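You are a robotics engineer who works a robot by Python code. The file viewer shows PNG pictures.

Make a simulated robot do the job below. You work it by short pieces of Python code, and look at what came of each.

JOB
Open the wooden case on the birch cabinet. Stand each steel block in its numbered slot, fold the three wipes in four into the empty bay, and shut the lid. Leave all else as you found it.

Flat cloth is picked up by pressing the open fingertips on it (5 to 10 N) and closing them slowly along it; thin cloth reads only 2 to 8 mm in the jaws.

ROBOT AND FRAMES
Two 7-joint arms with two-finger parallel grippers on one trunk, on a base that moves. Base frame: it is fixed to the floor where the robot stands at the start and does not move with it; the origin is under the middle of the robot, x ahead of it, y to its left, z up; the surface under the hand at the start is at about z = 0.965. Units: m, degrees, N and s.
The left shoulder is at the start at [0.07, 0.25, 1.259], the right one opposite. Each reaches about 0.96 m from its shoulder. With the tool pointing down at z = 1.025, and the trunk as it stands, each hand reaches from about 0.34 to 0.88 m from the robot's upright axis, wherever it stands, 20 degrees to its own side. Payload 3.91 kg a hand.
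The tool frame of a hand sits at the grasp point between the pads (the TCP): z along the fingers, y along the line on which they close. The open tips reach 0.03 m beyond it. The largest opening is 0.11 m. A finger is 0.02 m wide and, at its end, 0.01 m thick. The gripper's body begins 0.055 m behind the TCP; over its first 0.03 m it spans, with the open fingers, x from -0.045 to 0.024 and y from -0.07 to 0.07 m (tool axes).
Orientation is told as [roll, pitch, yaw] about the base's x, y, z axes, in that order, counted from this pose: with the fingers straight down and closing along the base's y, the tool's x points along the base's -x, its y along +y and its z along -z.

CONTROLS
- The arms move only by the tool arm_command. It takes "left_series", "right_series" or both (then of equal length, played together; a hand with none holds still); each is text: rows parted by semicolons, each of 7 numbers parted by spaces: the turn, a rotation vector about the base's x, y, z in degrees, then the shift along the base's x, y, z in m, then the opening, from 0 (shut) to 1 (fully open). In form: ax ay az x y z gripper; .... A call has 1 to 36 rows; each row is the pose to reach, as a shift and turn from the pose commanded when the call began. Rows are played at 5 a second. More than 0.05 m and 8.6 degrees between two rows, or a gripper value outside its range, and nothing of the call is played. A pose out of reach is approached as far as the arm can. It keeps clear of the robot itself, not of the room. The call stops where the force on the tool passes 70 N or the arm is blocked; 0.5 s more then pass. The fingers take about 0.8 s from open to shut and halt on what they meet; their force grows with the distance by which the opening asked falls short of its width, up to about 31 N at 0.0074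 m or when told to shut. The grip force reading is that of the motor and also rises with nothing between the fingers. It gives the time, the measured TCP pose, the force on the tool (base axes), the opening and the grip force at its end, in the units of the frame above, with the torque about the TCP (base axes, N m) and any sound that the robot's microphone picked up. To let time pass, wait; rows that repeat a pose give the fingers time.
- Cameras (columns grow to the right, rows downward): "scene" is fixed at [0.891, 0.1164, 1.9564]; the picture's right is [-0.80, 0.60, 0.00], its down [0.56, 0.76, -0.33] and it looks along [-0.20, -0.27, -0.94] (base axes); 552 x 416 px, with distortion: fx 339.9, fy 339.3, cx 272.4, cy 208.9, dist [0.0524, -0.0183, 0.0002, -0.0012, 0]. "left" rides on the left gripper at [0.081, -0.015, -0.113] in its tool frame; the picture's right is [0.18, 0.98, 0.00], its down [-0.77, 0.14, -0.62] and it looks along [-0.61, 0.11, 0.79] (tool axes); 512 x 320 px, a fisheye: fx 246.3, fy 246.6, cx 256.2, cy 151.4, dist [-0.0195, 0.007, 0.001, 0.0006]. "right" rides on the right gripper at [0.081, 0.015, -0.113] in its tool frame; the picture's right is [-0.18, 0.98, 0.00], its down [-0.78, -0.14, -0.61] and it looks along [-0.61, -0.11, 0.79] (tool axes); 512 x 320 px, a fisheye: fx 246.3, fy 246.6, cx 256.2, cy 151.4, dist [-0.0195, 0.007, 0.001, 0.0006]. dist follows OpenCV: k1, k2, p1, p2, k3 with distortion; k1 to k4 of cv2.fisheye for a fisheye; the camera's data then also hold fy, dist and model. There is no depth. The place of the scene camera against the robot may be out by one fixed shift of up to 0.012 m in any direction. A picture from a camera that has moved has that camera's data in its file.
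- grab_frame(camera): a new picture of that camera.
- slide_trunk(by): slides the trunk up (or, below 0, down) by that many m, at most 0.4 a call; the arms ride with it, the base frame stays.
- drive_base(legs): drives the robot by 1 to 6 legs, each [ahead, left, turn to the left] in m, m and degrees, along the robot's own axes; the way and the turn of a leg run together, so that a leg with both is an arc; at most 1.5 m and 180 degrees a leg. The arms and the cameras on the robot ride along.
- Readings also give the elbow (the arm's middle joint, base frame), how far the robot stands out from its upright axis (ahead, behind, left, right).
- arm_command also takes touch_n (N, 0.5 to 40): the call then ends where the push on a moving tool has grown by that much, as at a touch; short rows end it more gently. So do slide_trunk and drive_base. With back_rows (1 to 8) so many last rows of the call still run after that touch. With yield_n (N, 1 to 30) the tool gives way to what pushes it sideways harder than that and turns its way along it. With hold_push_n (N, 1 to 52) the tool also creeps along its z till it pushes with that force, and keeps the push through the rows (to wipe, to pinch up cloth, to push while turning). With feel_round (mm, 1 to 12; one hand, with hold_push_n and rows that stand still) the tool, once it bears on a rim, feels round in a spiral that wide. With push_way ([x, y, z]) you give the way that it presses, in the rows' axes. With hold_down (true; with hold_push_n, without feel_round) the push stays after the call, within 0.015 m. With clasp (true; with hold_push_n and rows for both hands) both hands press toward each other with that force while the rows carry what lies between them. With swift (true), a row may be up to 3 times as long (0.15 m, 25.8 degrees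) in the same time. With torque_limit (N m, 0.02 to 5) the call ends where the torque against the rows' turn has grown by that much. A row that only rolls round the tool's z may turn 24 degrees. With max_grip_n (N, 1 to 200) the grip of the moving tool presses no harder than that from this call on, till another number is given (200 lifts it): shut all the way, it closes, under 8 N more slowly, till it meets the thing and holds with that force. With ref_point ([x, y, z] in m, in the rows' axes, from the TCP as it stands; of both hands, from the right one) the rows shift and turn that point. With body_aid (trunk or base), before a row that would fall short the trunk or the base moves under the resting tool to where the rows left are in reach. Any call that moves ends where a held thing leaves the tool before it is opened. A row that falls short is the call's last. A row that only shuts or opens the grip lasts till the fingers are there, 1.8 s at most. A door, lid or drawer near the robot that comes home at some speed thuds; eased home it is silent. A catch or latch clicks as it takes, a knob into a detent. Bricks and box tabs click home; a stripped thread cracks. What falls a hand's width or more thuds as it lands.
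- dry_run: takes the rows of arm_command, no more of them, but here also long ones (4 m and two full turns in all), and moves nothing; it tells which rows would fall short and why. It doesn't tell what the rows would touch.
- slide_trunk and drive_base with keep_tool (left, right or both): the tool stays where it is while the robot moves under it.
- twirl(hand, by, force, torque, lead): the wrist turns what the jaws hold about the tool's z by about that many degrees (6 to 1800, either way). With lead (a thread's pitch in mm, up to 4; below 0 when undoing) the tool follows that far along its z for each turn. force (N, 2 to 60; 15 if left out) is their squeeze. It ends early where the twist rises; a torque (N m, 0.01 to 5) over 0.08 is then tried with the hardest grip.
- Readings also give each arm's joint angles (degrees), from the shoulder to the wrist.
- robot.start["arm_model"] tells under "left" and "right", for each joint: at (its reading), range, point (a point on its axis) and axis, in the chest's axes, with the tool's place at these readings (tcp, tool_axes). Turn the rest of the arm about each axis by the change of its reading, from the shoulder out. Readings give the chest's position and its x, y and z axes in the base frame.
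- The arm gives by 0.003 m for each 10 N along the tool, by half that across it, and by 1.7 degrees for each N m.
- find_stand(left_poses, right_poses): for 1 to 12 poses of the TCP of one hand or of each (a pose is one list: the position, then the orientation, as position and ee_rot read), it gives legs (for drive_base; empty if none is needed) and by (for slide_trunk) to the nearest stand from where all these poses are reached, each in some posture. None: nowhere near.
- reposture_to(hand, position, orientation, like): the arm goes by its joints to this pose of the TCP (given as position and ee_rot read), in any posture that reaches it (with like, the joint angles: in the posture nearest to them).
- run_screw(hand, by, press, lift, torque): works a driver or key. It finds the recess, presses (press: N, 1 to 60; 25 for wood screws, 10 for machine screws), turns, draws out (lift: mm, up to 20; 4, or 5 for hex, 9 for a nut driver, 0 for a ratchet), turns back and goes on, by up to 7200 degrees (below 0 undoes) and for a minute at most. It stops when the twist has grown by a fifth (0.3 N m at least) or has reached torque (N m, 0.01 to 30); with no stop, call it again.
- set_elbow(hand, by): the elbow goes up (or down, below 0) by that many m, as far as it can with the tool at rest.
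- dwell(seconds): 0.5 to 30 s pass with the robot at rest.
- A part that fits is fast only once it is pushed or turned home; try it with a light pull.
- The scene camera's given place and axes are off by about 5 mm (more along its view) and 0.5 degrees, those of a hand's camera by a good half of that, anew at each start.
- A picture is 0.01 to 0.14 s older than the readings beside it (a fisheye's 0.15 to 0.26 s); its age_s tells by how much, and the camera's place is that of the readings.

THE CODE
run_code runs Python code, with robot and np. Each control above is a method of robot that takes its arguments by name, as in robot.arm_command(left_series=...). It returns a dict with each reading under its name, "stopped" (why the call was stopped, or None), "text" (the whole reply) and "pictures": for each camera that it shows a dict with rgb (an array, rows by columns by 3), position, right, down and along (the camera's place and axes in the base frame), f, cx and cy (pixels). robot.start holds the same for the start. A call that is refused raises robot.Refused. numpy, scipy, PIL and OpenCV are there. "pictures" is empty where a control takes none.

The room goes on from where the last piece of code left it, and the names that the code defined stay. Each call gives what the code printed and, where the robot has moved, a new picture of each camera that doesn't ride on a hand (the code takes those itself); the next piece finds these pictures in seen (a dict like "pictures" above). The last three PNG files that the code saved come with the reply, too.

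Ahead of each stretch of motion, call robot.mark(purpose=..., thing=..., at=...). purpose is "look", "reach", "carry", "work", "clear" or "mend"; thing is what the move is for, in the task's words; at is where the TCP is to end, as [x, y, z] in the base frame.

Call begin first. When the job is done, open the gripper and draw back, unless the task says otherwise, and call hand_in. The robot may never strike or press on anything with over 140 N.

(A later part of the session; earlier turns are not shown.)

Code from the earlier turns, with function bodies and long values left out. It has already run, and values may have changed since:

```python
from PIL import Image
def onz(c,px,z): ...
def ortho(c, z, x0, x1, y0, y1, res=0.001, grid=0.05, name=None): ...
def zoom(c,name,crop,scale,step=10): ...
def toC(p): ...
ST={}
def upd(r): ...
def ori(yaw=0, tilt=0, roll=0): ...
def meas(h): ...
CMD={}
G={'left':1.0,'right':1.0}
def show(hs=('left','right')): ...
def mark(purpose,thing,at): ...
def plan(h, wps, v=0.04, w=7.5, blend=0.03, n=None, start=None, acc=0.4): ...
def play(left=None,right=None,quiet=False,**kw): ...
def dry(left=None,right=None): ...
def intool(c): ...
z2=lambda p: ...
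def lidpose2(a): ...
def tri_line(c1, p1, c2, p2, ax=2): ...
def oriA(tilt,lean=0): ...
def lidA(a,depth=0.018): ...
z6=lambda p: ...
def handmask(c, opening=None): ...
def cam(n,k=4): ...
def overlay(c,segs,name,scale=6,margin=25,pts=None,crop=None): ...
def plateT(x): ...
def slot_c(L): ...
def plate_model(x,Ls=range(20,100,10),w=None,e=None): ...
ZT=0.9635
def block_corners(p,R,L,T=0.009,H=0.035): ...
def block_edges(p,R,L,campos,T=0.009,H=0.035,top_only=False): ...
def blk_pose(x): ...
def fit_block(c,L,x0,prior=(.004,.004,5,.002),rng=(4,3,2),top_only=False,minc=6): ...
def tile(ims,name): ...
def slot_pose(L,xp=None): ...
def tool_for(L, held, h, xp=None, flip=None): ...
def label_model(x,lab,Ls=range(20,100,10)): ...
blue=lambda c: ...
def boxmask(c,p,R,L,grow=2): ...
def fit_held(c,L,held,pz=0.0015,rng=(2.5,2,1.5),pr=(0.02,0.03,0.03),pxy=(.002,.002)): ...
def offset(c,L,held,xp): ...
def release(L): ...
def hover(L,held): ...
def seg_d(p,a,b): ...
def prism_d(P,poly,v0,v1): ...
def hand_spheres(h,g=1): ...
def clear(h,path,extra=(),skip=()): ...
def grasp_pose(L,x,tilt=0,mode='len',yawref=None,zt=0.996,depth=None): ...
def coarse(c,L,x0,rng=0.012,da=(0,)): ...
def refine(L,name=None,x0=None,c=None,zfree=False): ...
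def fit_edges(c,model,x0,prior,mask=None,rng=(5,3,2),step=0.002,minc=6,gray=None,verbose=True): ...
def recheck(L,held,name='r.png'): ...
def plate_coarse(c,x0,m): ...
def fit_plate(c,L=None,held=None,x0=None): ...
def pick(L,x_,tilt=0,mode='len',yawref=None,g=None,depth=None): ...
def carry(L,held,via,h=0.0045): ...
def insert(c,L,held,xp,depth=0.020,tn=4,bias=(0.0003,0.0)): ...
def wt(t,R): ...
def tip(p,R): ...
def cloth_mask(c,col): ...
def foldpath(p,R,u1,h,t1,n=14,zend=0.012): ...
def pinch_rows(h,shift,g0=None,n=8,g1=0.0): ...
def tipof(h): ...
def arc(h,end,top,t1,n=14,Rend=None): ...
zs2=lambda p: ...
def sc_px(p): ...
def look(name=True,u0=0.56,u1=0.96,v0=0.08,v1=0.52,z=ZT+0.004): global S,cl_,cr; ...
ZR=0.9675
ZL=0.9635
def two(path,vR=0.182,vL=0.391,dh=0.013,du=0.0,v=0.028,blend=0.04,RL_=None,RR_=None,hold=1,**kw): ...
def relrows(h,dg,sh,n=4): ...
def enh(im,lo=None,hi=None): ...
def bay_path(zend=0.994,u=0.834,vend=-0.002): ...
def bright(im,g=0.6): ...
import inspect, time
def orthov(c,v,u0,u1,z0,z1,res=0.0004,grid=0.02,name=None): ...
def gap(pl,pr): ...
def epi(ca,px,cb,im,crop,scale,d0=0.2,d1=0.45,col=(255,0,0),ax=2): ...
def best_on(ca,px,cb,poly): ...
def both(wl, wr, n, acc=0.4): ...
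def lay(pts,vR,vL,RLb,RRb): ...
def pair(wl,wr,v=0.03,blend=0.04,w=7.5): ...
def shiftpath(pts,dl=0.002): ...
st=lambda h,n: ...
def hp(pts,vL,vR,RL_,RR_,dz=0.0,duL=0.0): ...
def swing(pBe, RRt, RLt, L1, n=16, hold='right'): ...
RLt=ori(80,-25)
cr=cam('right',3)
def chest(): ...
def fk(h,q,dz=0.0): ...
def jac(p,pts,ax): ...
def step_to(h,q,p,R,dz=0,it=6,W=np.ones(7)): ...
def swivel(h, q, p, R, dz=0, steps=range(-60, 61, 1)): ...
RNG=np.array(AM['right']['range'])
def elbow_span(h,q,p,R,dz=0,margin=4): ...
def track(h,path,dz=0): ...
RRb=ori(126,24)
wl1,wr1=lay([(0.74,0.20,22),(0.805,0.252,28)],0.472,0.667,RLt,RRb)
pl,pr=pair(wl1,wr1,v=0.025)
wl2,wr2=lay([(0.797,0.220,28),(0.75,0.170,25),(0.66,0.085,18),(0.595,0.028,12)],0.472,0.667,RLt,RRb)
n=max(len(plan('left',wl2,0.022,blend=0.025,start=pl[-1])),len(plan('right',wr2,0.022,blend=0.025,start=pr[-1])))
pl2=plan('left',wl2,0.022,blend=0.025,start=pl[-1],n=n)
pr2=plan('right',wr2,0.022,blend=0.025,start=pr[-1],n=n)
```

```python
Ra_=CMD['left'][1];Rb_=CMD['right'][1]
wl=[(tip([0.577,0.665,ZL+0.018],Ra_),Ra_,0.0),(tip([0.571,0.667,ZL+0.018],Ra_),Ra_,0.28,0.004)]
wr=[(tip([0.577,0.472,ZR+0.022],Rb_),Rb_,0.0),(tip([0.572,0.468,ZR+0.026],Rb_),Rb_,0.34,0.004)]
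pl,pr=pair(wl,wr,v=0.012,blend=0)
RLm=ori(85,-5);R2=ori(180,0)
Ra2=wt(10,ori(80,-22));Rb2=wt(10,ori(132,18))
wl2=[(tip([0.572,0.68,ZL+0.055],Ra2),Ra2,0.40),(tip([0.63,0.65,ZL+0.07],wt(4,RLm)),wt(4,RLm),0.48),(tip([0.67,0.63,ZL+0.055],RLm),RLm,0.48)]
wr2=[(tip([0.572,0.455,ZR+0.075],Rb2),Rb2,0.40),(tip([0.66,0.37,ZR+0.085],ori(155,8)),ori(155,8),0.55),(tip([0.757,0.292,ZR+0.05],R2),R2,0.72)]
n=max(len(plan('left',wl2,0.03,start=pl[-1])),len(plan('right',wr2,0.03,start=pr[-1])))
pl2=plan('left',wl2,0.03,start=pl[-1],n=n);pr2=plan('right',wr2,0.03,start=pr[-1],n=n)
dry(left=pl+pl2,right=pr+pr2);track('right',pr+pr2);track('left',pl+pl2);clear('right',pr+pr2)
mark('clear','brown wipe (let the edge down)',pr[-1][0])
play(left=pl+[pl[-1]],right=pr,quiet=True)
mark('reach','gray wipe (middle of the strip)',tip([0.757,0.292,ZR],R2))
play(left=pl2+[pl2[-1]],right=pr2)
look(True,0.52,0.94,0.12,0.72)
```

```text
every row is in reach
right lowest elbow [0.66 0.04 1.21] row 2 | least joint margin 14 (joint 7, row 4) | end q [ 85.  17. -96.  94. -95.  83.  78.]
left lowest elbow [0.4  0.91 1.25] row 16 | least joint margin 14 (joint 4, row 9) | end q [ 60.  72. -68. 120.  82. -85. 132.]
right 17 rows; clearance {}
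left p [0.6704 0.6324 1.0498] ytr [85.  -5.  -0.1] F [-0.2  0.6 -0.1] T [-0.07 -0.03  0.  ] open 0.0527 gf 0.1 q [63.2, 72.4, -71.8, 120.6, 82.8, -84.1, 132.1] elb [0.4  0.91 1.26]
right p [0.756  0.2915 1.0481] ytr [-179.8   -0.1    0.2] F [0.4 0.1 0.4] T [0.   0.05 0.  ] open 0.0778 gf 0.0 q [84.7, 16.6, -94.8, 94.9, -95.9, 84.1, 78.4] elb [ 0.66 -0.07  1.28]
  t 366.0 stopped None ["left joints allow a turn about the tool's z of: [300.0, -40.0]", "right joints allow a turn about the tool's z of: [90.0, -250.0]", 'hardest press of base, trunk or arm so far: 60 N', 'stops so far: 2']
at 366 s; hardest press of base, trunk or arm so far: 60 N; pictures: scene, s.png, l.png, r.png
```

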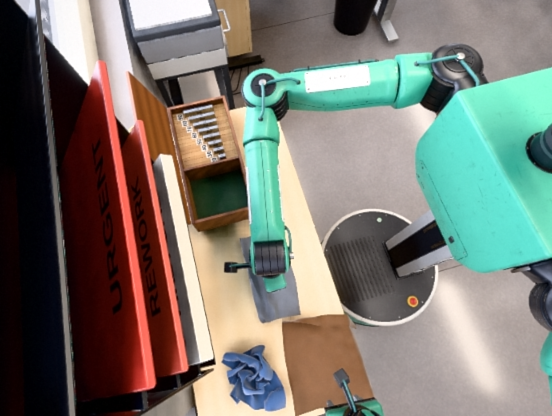

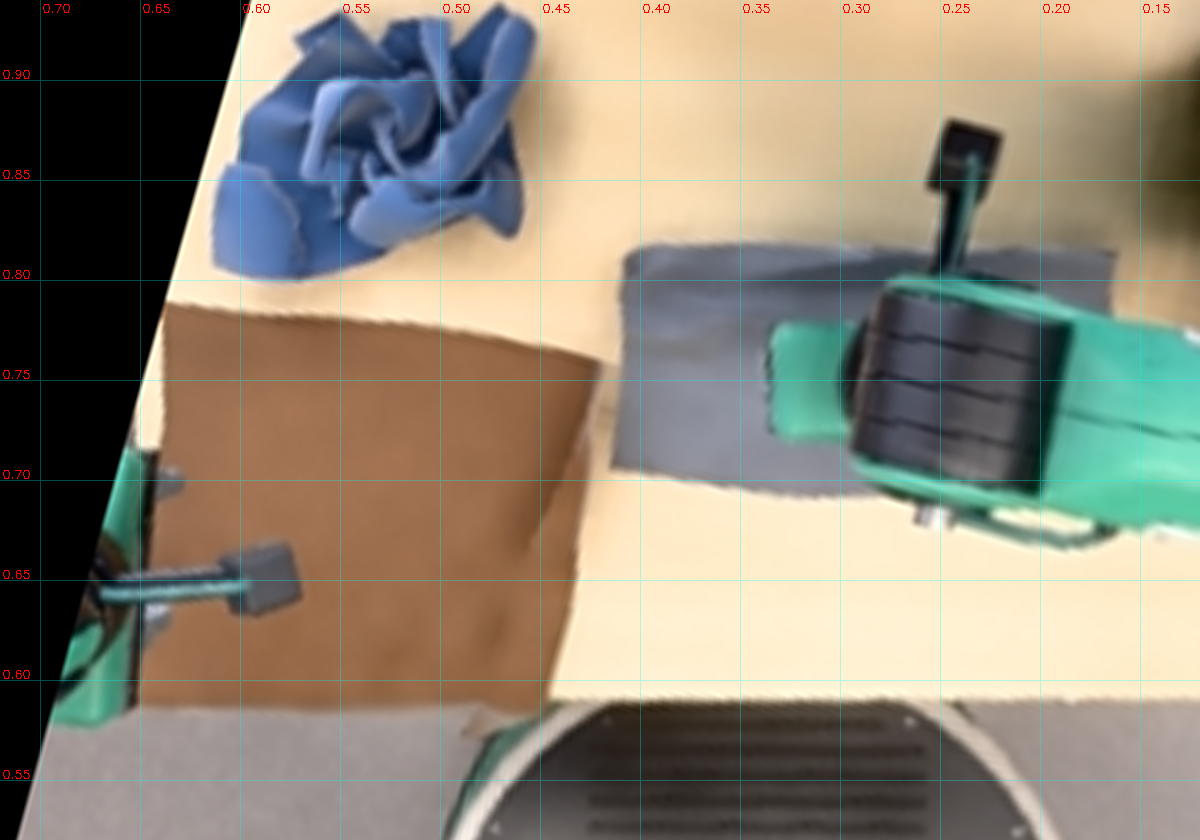

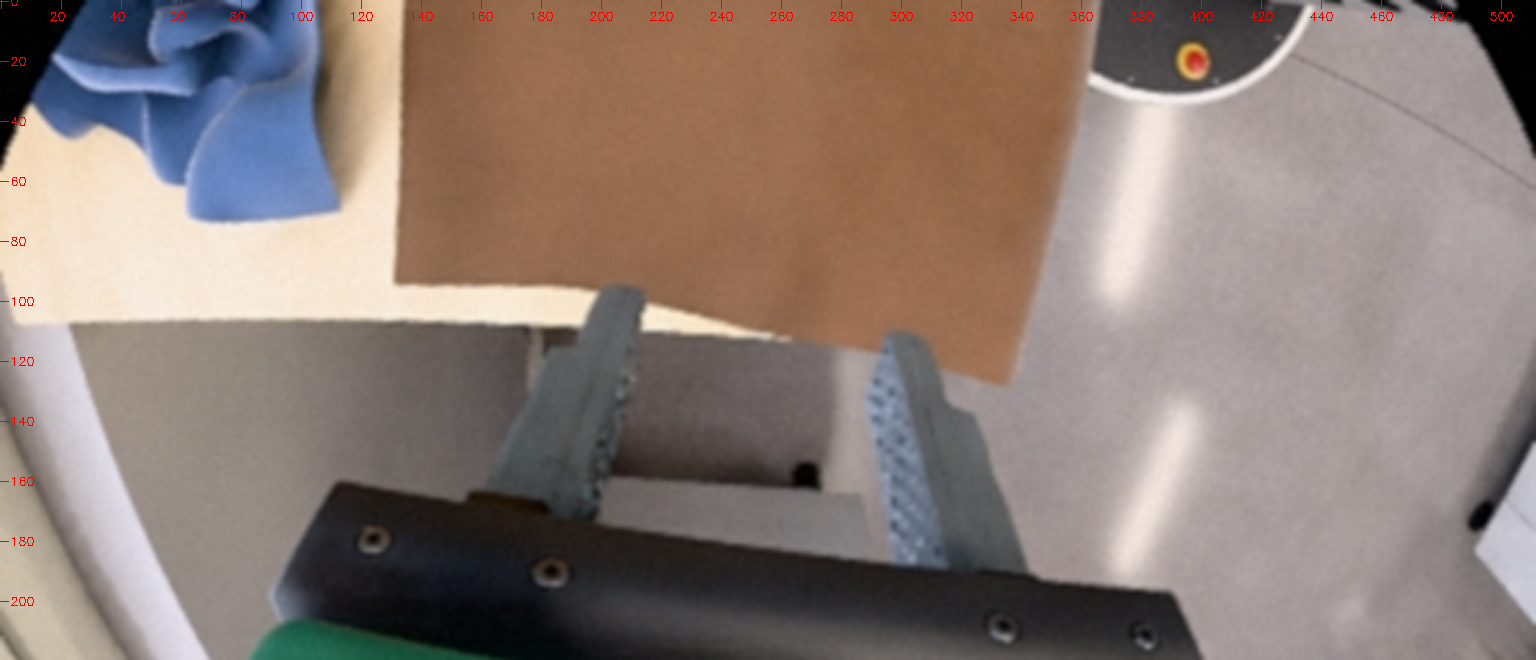

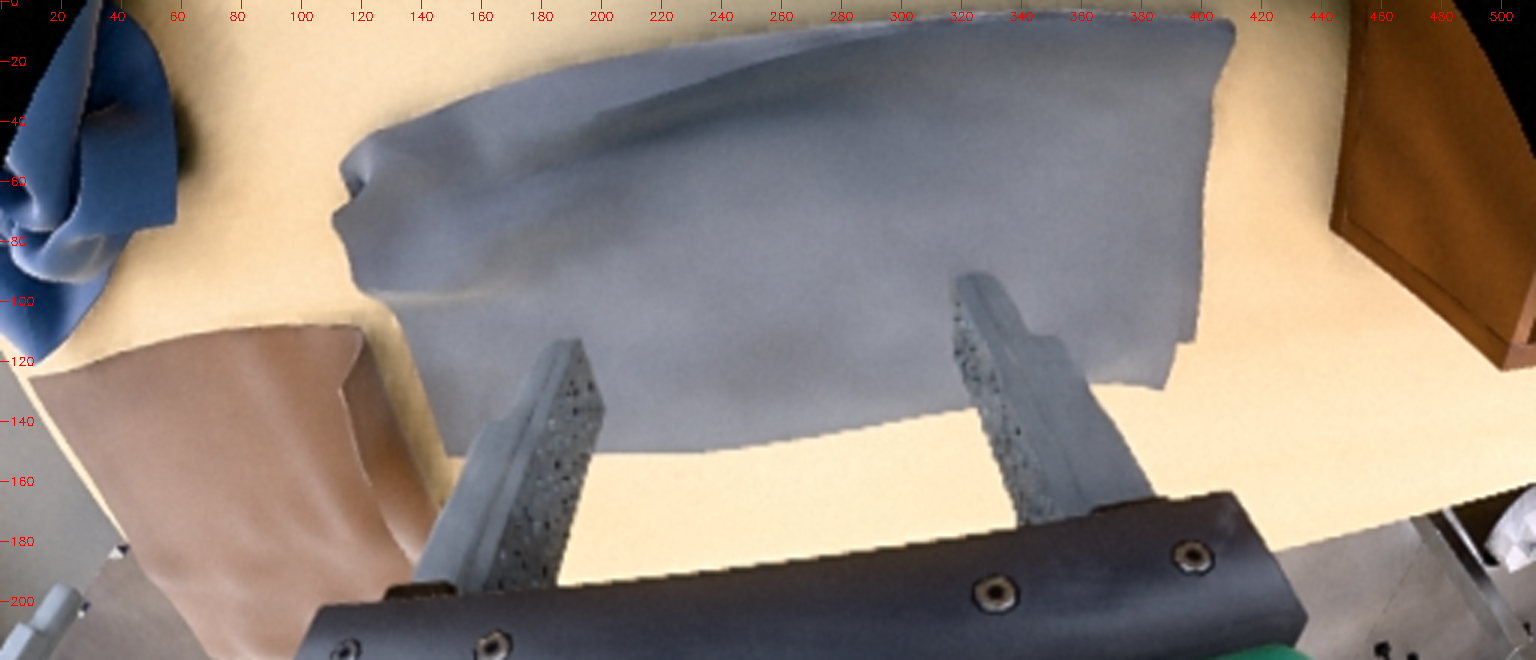

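```python
im=ortho(cr,ZT+0.009,0.66,0.85,0.13,0.45,res=0.0003,grid=0.02,name='s.png')
for px in [(149,152),(387.5,129),(398,113.5),(411,10),(113,55),(110,73),(402,60),(135,110)]: print(px,onz(cr,px,ZT+0.008).round(4))
```

```text
(149, 152) [0.7097 0.4085 0.9715]
(387.5, 129) [0.6958 0.1712 0.9715]
(398, 113.5) [0.7123 0.1615 0.9715]
(411, 10) [0.8102 0.1554 0.9715]
(113, 55) [0.8124 0.4019 0.9715]
(110, 73) [0.7982 0.4118 0.9715]
(402, 60) [0.766  0.1633 0.9715]
(135, 110) [0.7575 0.4021 0.9715]
at 366 s; hardest press of base, trunk or arm so far: 60 N; pictures: s.png
```

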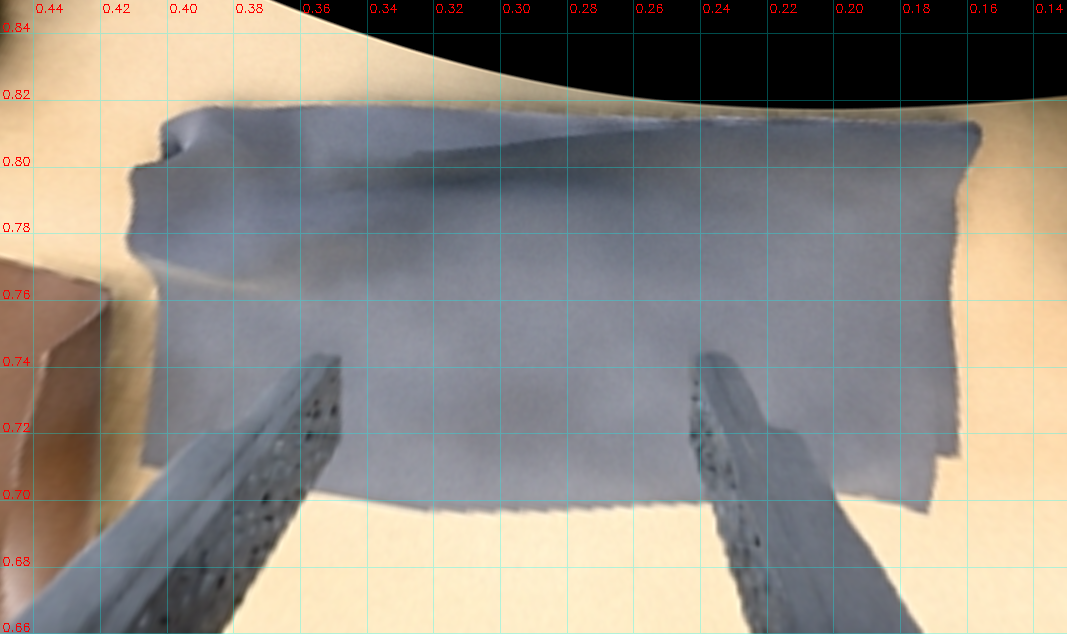

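```python
R2=ori(179,0)
P2=np.array([0.766,0.292,ZR+0.006])
pr=plan('right',[(tip(P2+[0,0,0.018],R2),R2,0.68),(tip(P2,R2),R2,0.68,0.01)],0.018,blend=0.005)
play(right=pr,quiet=True)
play(right=st('right',4),hold_push_n=8)
```

```text
right p [0.7654 0.2923 0.9993] ytr [179.4  -0.2   0.4] F [ 0.6 -0.6  8.8] T [-0.11 -0.01  0.01] open 0.0747 gf 0.4 q [81.5, 15.2, -97.9, 90.8, -98.8, 80.3, 77.3] elb [ 0.66 -0.06  1.26]
  t 368.4 stopped None ["right joints allow a turn about the tool's z of: [110.0, -250.0]", 'hardest press of base, trunk or arm so far: 60 N', 'stops so far: 2']
at 368 s; hardest press of base, trunk or arm so far: 60 N; pictures: scene
```

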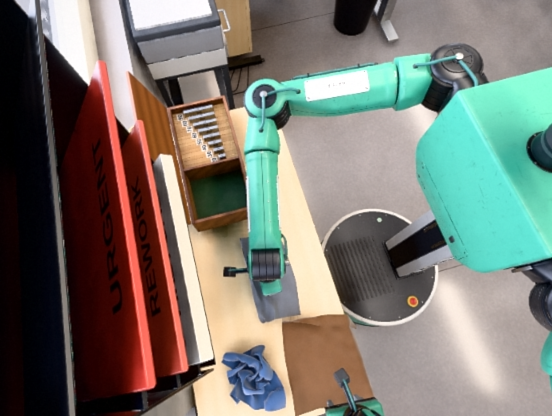

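```python
play(right=pinch_rows('right',[0,0,0],n=5)+st('right',0)+[(CMD['right'][0],CMD['right'][1],0)],hold_push_n=8)
cr=cam('right',6);S=cam('scene',6)
ortho(cr,ZT+0.009,0.66,0.85,0.13,0.45,res=0.0003,grid=0.02,name='s.png');zoom(cr,'r.png',(60,0,450,200),3,20);
```

```text
right p [0.7655 0.2925 0.9993] ytr [178.9  -0.3  -0.2] F [0.8 1.  6.6] T [ 0.01  0.   -0.01] open 0.0053 gf 3.5 q [81.3, 15.6, -97.6, 91.1, -99.1, 79.9, 77.8] elb [ 0.66 -0.06  1.26]
  t 376.5 stopped None ["right joints allow a turn about the tool's z of: [110.0, -250.0]", 'hardest press of base, trunk or arm so far: 60 N', 'stops so far: 2']
at 377 s; hardest press of base, trunk or arm so far: 60 N; pictures: scene, s.png, r.png
```

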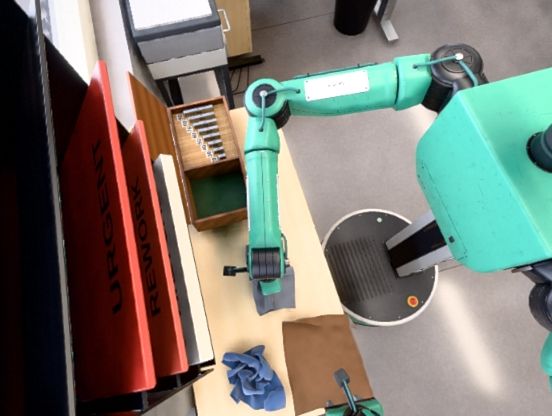

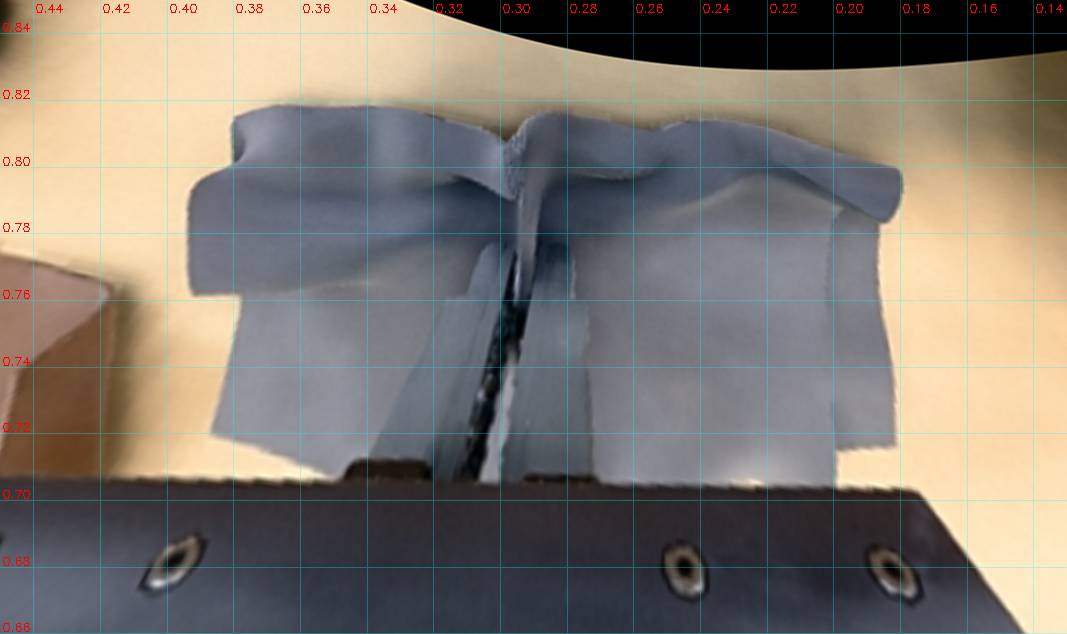

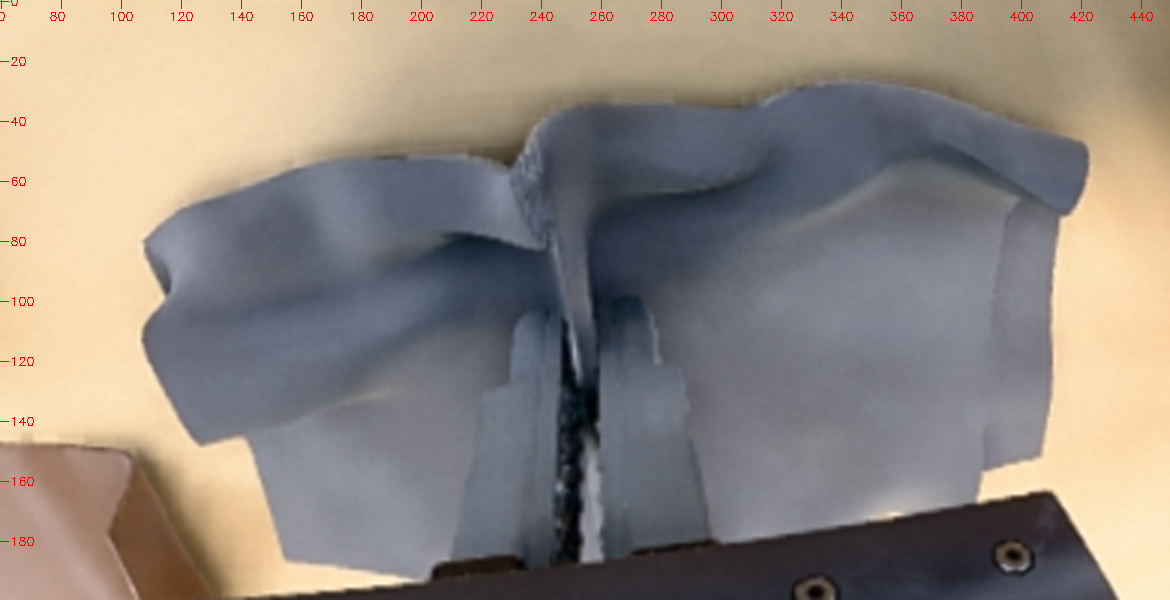

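```python
R2=ori(180,0)
def bay_in(R2,zend=0.992,u=0.836,hang=0.105,floor=0.973):
    top=1.049+hang+0.012
    a=[(tip([0.775,0.27,1.085],wt(8,R2)),wt(8,R2),0),(tip([0.785,0.17,top],wt(20,R2)),wt(20,R2),0),(tip([0.805,0.085,top],wt(18,R2)),wt(18,R2),0),(tip([u,0.072,top-0.03],wt(12,R2)),wt(12,R2),0,0.02)]
    b=[(tip([u,0.076,floor+hang+0.004],wt(8,R2)),wt(8,R2),0),(tip([u,0.058,floor+hang-0.022],wt(6,R2)),wt(6,R2),0),(tip([u,0.015,zend+0.022],wt(5,R2)),wt(5,R2),0),(tip([u,-0.012,zend],wt(5,R2)),wt(5,R2),0,0.012)]
    return a,b
a,b=bay_in(R2)
pr=plan('right',a,0.028);pr2=plan('right',b,0.018,blend=0.015,start=pr[-1])
dry(right=pr+pr2);clear('right',pr);clear('right',pr2);track('right',pr+pr2)
mark('carry','gray wipe (second fold, into the bay)',pr2[-1][0])
play(right=st('right',1)+pr[:6]+[pr[5]]*0)
cr=cam('right',2);S=cam('scene',2)
zoom(cr,'r.png',(130,0,380,160),4,10);
```

```text
every row is in reach
right 16 rows; clearance {'rack': (0.025, 14, (0.081, 0.015, -0.113))}
right 13 rows; clearance {'rack': (0.024, 3, (0, 0, -0.19)), 'lid': (0.01, 12, (0.081, 0.015, -0.113)), 'case': (0.022, 12, (-0.043, 0.07, -0.057))}
right lowest elbow [ 0.66 -0.06  1.26] row 0 | least joint margin 29 (joint 6, row 8) | end q [ 84.  49. -97.  94. -99.  75.  47.]
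right p [0.7725 0.248  1.1282] ytr [-179.8  -10.1    0.3] F [ 0.4 -0.1  0.4] T [-0.    0.06 -0.01] open 0.0031 gf 30.7 q [92.1, 23.5, -92.6, 103.1, -98.7, 86.2, 79.7] elb [ 0.65 -0.11  1.33]
  t 378.5 stopped None ["right joints allow a turn about the tool's z of: [90.0, -250.0]", 'hardest press of base, trunk or arm so far: 60 N', 'stops so far: 2']
at 379 s; hardest press of base, trunk or arm so far: 60 N; pictures: scene, r.png
```

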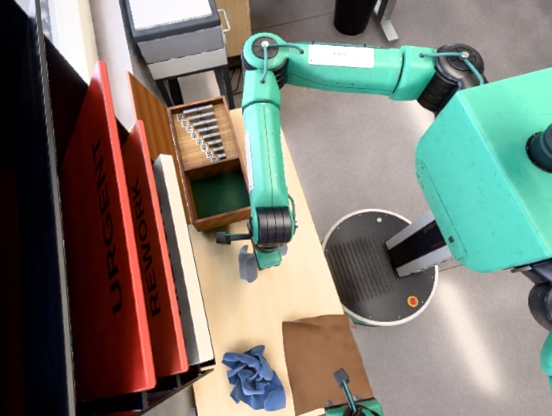

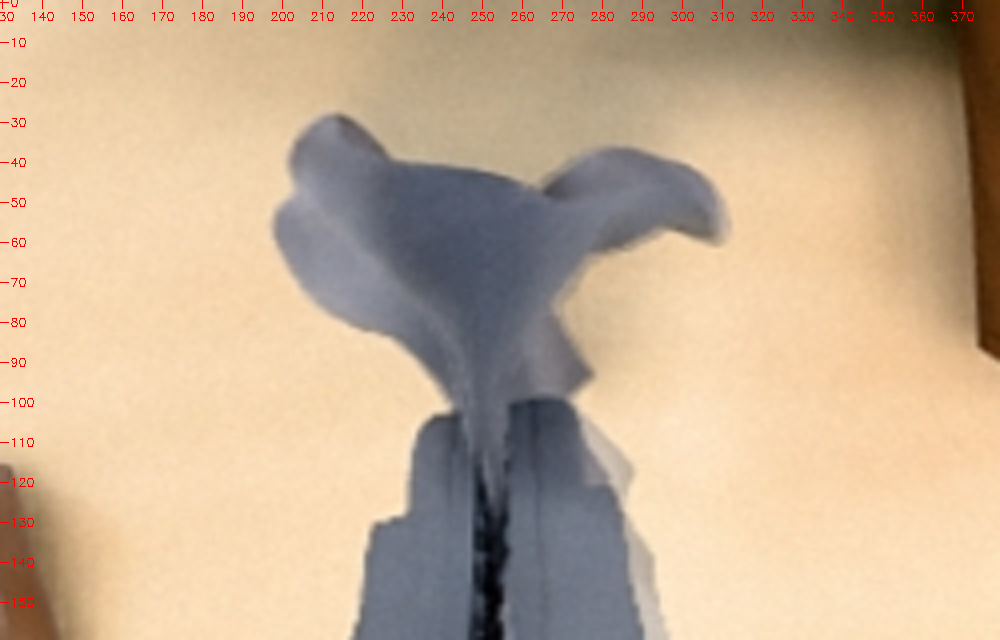

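```python
time.sleep(1.5)
cr=cam('right',8);S=cam('scene',12)
c2=dict(cr);c2['rgb']=enh(np.asarray(cr['rgb']),50,200)
zoom(c2,'r.png',(170,10,340,190),6,10)
c4=dict(S);c4['rgb']=enh(np.asarray(S['rgb']),40,245)
zoom(c4,'s.png',(220,215,310,300),10,10)
for px in [(213,28),(198,56),(311,58),(278,94),(288,118)]: print(px,[onz(cr,px,z).round(3) for z in (1.04,1.01)])
print(tipof('right'))
```

```text
(213, 28) [array([0.838, 0.274, 1.04 ]), array([0.84 , 0.279, 1.01 ])]
(198, 56) [array([0.818, 0.291, 1.04 ]), array([0.816, 0.3  , 1.01 ])]
(311, 58) [array([0.8  , 0.198, 1.04 ]), array([0.796, 0.193, 1.01 ])]
(278, 94) [array([0.772, 0.231, 1.04 ]), array([0.764, 0.23 , 1.01 ])]
(288, 118) [array([0.749, 0.225, 1.04 ]), array([0.738, 0.223, 1.01 ])]
[0.7772 0.2483 1.1024]
at 380 s; hardest press of base, trunk or arm so far: 60 N; pictures: r.png, s.png
```

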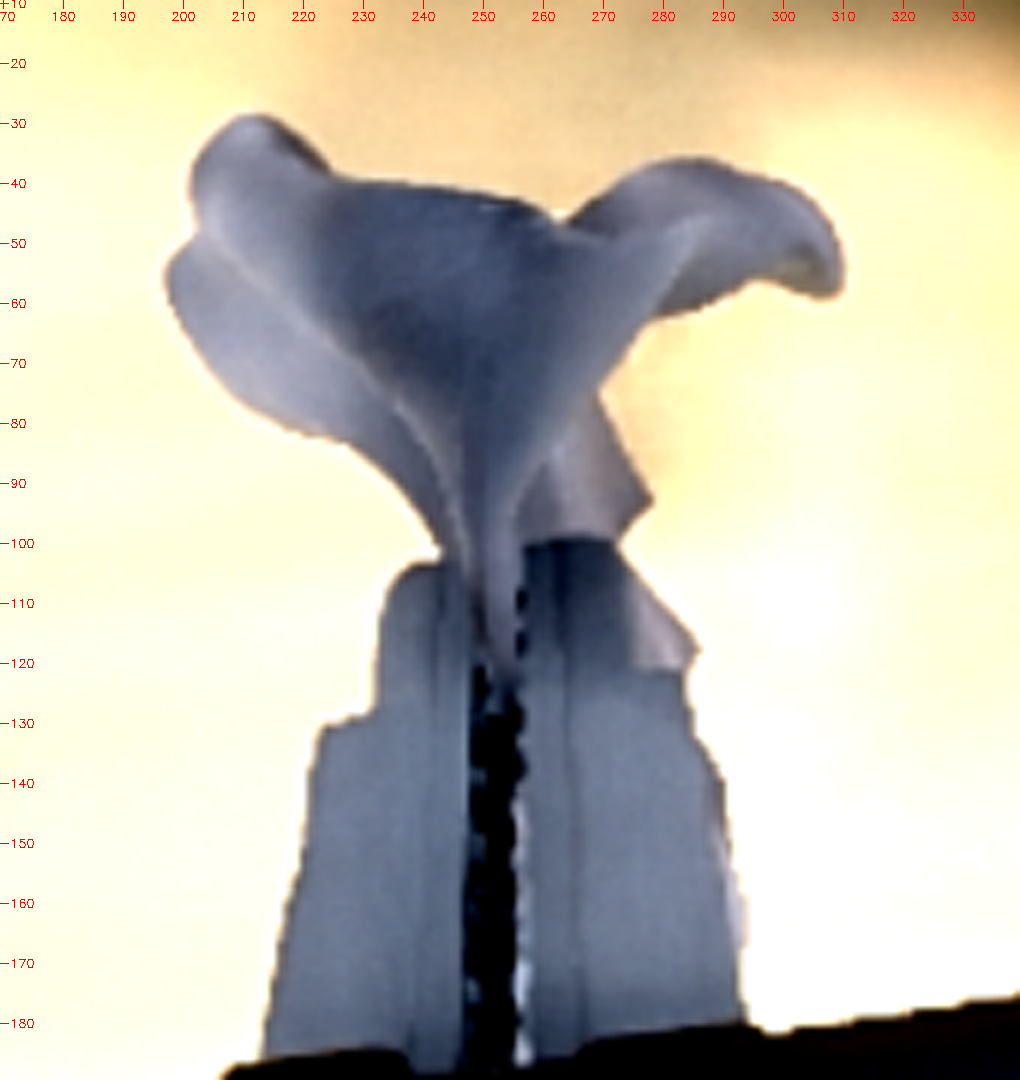

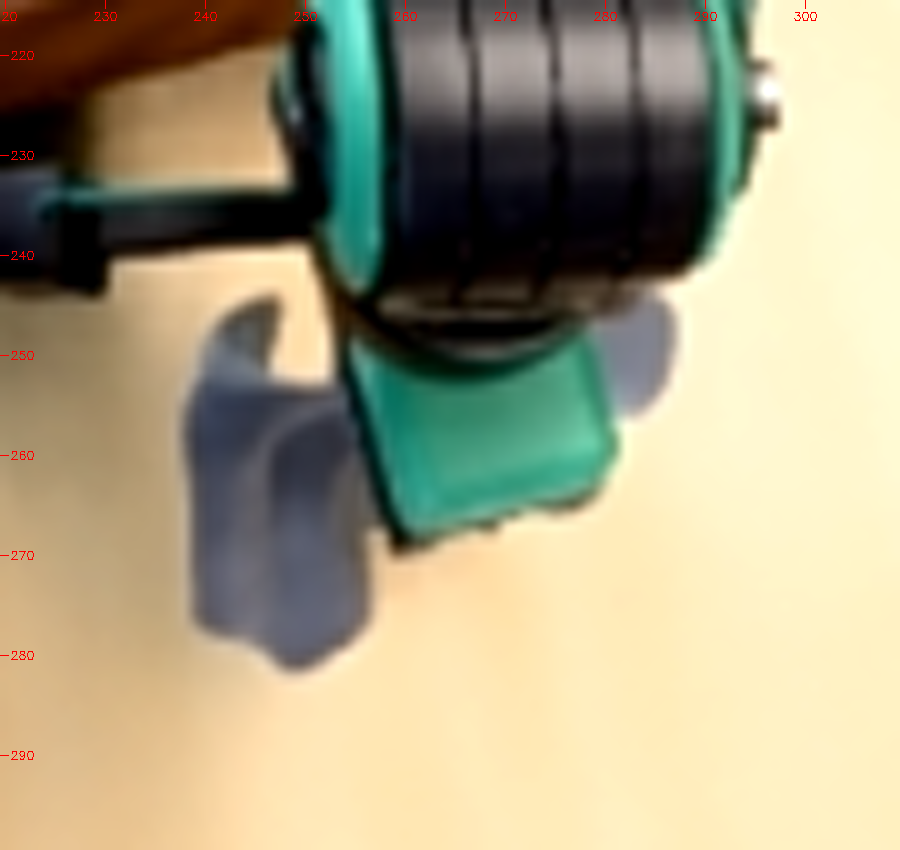

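```python
def bay_sweep(R2,zend=0.992,u=0.836,vend=-0.010,t=(12,12,10,6,5)):
    Rs=[wt(a,R2) for a in t]
    return [(tip([u-0.022,0.190,1.092],Rs[0]),Rs[0],None),(tip([u-0.006,0.128,1.074],Rs[1]),Rs[1],None),(tip([u-0.002,0.066,1.066],Rs[2]),Rs[2],None,0.018),(tip([u,0.018,zend+0.020],Rs[3]),Rs[3],None,0.015),(tip([u,vend,zend],Rs[4]),Rs[4],None,0.012)]
pr=plan('right',bay_sweep(R2,t=(14,14,10,6,5)),0.022,blend=0.02)
dry(right=pr);clear('right',pr);track('right',pr)
```

```text
every row is in reach
right 19 rows; clearance {'rack': (0.027, 6, (0.081, 0.015, -0.113)), 'lid': (0.01, 18, (0.081, 0.015, -0.113)), 'case': (0.022, 18, (-0.043, 0.07, -0.057))}
right lowest elbow [ 0.55 -0.26  1.29] row 18 | least joint margin 29 (joint 6, row 0) | end q [ 84.  49. -97.  95. -99.  75.  47.]
at 380 s; hardest press of base, trunk or arm so far: 60 N; pictures: scene
```

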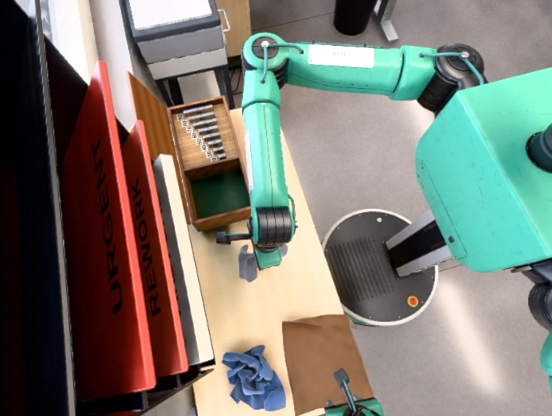

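```python
mark('carry','gray wipe (second fold, into the bay)',pr[-1][0])
play(right=pr+[pr[-1]]*2)
cr=cam('right',8);S=cam('scene',12)
def bayview(c,name,z=0.985,hi=190):
    im=ortho(c,z,0.73,0.94,-0.08,0.13,res=0.00025,grid=0.02);Image.fromarray(enh(im,0,hi)).save(name)
bayview(cr,'s.png');z=zoom(cr,None,(40,0,400,220),4,20);Image.fromarray(enh(z,0,200)).save('r.png')
```

```text
right p [ 0.8333 -0.0112  1.0196] ytr [-179.7   -4.9    0.2] F [-0.4  0.2  3.5] T [ 0.02  0.02 -0.01] open 0.0031 gf 30.6 q [83.7, 48.8, -96.9, 94.3, -99.0, 75.3, 46.6] elb [ 0.55 -0.26  1.28]
  t 384.2 stopped None ["right joints allow a turn about the tool's z of: [120.0, -210.0]", 'hardest press of base, trunk or arm so far: 60 N', 'stops so far: 2']
at 384 s; hardest press of base, trunk or arm so far: 60 N; pictures: scene, s.png, r.png
```

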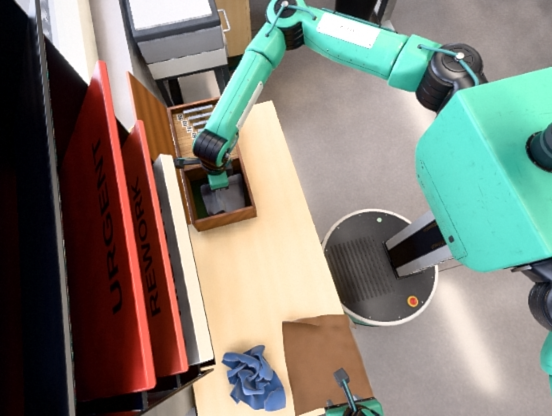

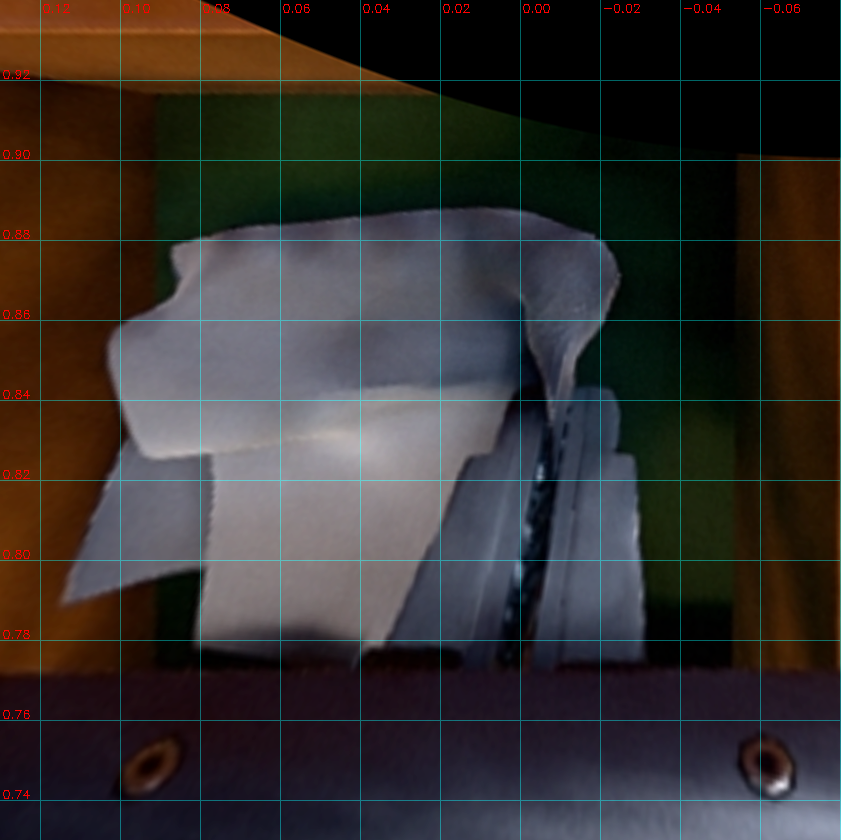

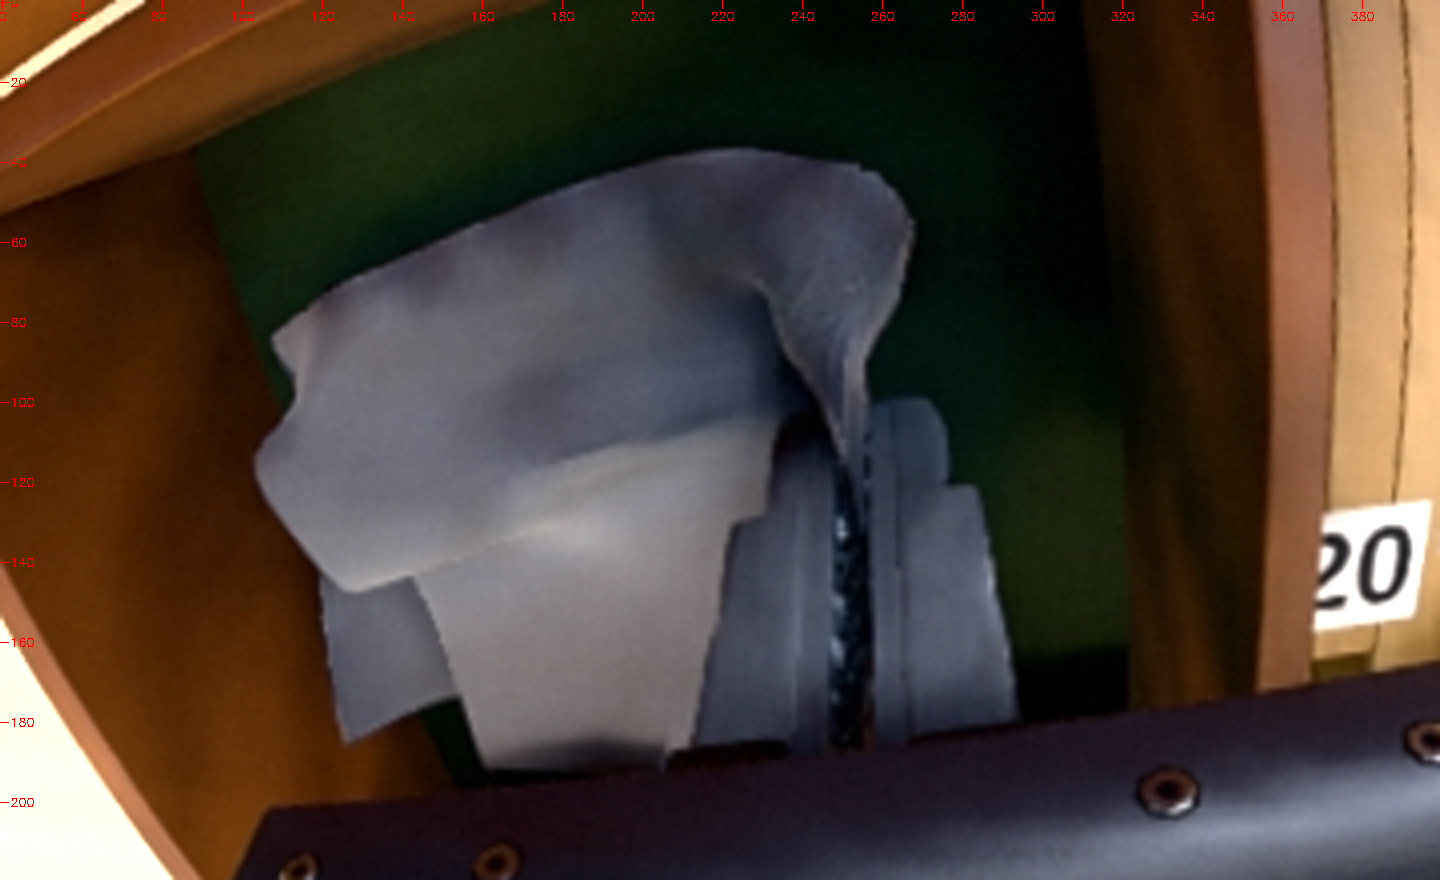

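```python
Rr_=CMD['right'][1];tp=tipof('right')
pr=plan('right',[(tip([tp[0],-0.0205,tp[2]+0.002],Rr_),Rr_,0)],0.005)
pr+=plan('right',[(tip([tp[0],-0.0195,tp[2]+0.005],Rr_),Rr_,0.17,0.002)],start=pr[-1])
Rn=wt(10,R2)
pr2=plan('right',[(tip([tp[0],-0.018,tp[2]+0.045],wt(6,R2)),wt(6,R2),0.19),(tip([0.822,0.01,1.085],Rn),Rn,0.3)],0.02,start=pr[-1])
clear('right',pr+pr2)
play(right=pr+[pr[-1]],quiet=True)
mark('clear','gray wipe',pr2[-1][0])
play(right=pr2+[pr2[-1]]*2)
cr=cam('right',8);S=cam('scene',12)
bayview(cr,'s.png');z=zoom(cr,None,(100,0,400,200),4,20);Image.fromarray(enh(z,0,200)).save('r.png');bayview(S,'l.png')
```

```text
right 14 rows; clearance {'lid': (0.01, 0, (0.081, 0.015, -0.113)), 'case': (0.022, 0, (-0.043, -0.07, -0.057))}
right p [0.8165 0.0092 1.1109] ytr [-179.7   -9.6    0.4] F [-0.3  0.1  0.5] T [-0.02 -0.04 -0.01] open 0.0319 gf 0.0 q [90.9, 51.0, -94.0, 103.4, -98.2, 81.0, 52.7] elb [ 0.54 -0.27  1.32]
  t 388.0 stopped None ["right joints allow a turn about the tool's z of: [120.0, -220.0]", 'hardest press of base, trunk or arm so far: 60 N', 'stops so far: 2']
at 388 s; hardest press of base, trunk or arm so far: 60 N; pictures: scene, s.png, r.png, l.png
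```

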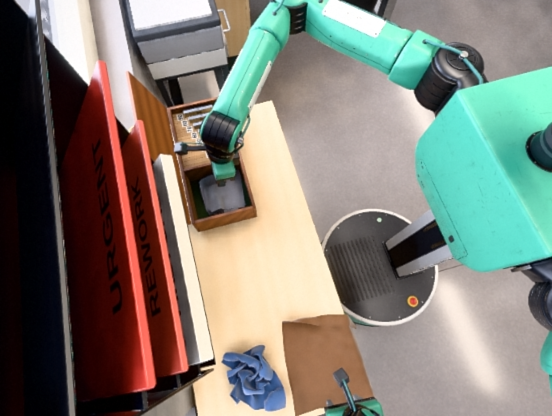

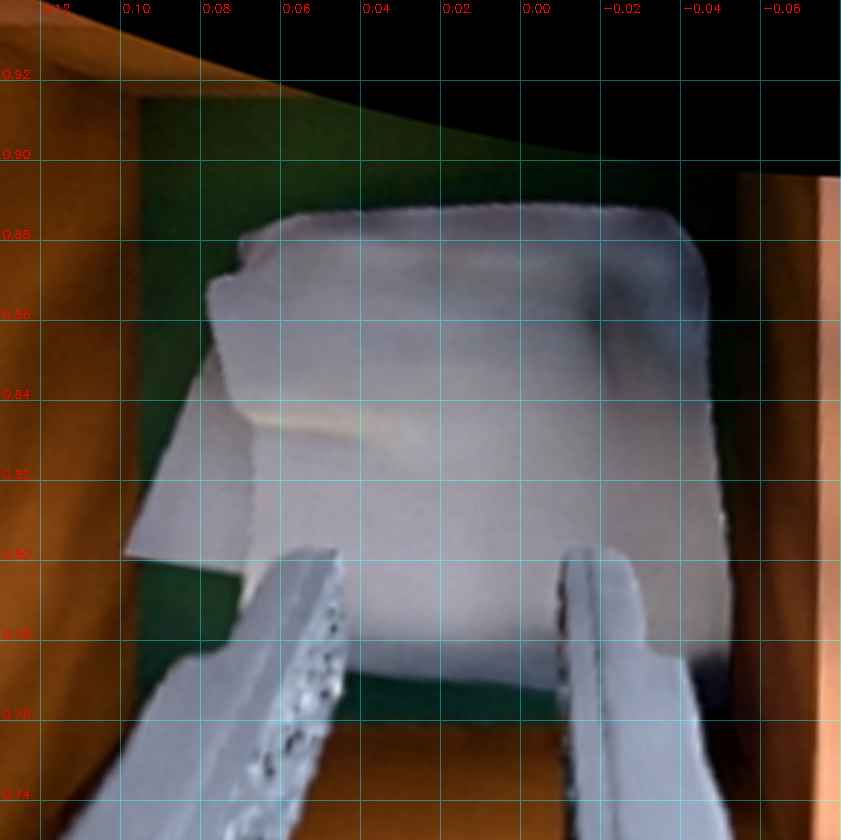

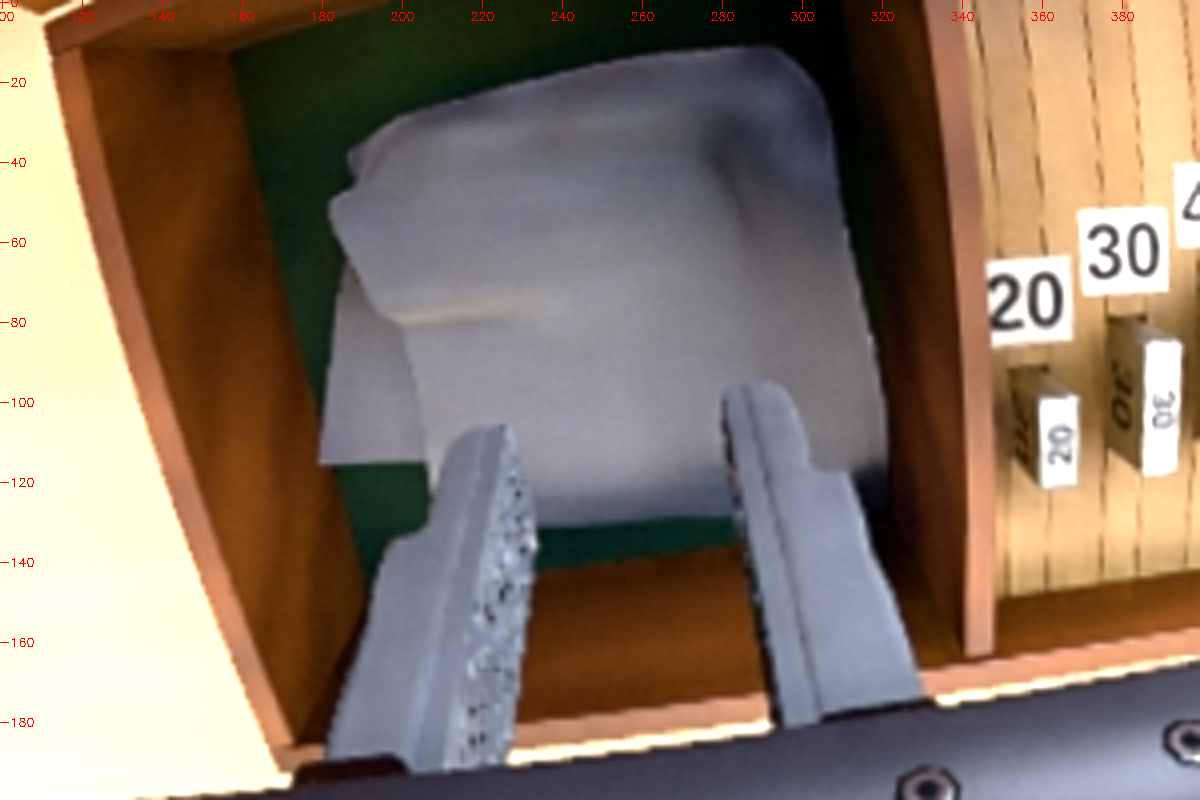

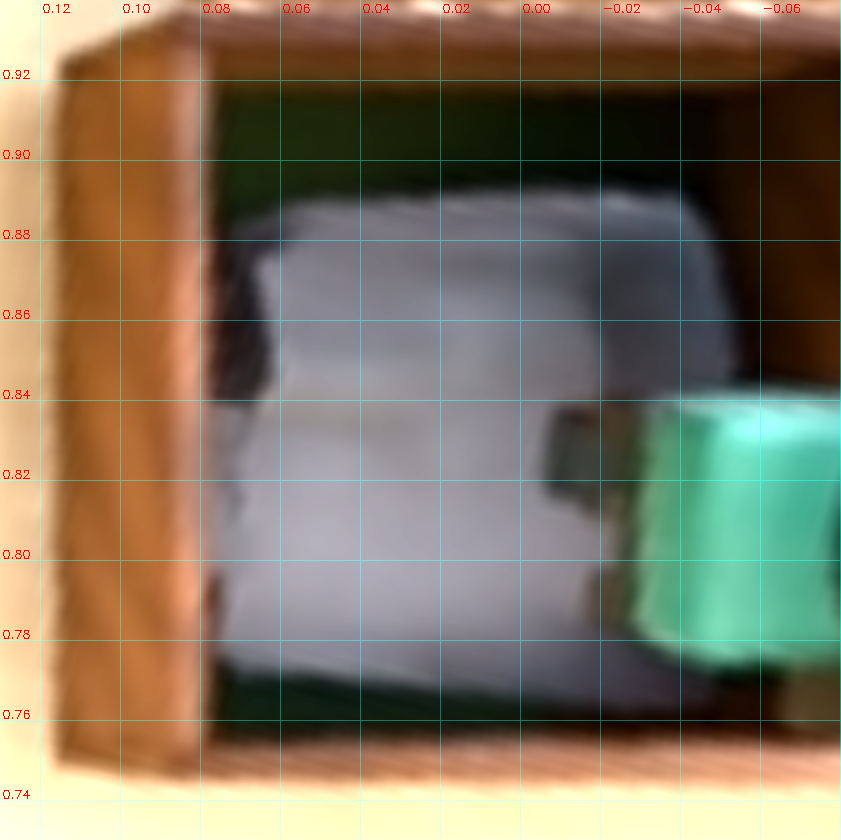

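```python
S=cam('scene',8);ortho(S,ZT+0.004,0.54,0.90,0.38,0.70,res=0.0004,grid=0.02,name='s.png')
Rd=wt(5,ori(173,0))
Pd=np.array([0.758,0.522,ZR+0.005])
wr=[(tip([0.78,0.16,1.09],wt(8,ori(178,0))),wt(8,ori(178,0)),0.6),(tip(Pd+[-0.004,-0.03,0.075],Rd),Rd,0.85),(tip(Pd+[0,0,0.02],Rd),Rd,0.85,0.022),(tip(Pd,Rd),Rd,0.85,0.01)]
RLo=ori(85,-14)
wl=[(tip([0.655,0.69,ZL+0.07],RLo),RLo,0.48)]
pr=plan('right',wr,0.036,blend=0.03);pl=plan('left',wl,0.012);pl=[(CMD['left'][0],CMD['left'][1],G['left'])]*3+pl;pl+=[pl[-1]]*(len(pr)-len(pl))
Rd2=wt(5,ori(180,0))
wd=[(tip([0.765,0.345,ZR+0.005],Rd2),Rd2,0.85),(tip([0.828,0.292,ZR+0.005],Rd2),Rd2,0.85)]
pd=plan('right',wd,0.018,blend=0.03,start=pr[-1])
dry(left=pl+[pl[-1]]*len(pd),right=pr+pd);clear('right',pr+pd,skip=('top',));track('right',pr+pd);gap(pl[::2],pr[::2]);gap(pl[-1:],pr[-1:])
```

```text
every row is in reach
right 36 rows; clearance {'rack': (0.04, 3, (0.081, 0.015, -0.113)), 'lid': (0.059, 0, (0.081, 0.015, -0.113))}
right lowest elbow [0.64 0.17 1.25] row 19 | least joint margin 5 (joint 2, row 19) | end q [  83.   13.  -99.   82. -100.   77.   71.]
hand gap (np.float64(0.047), 9, (0.081, -0.015, -0.113), (0, 0, -0.19)) tips [0.628, 0.558, 0.502, 0.453, 0.404, 0.339, 0.271, 0.218, 0.204, 0.205]
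hand gap (np.float64(0.047), 0, (0.081, -0.015, -0.113), (0, 0, -0.19)) tips [0.206]
at 388 s; hardest press of base, trunk or arm so far: 60 N; pictures: scene, s.png
```

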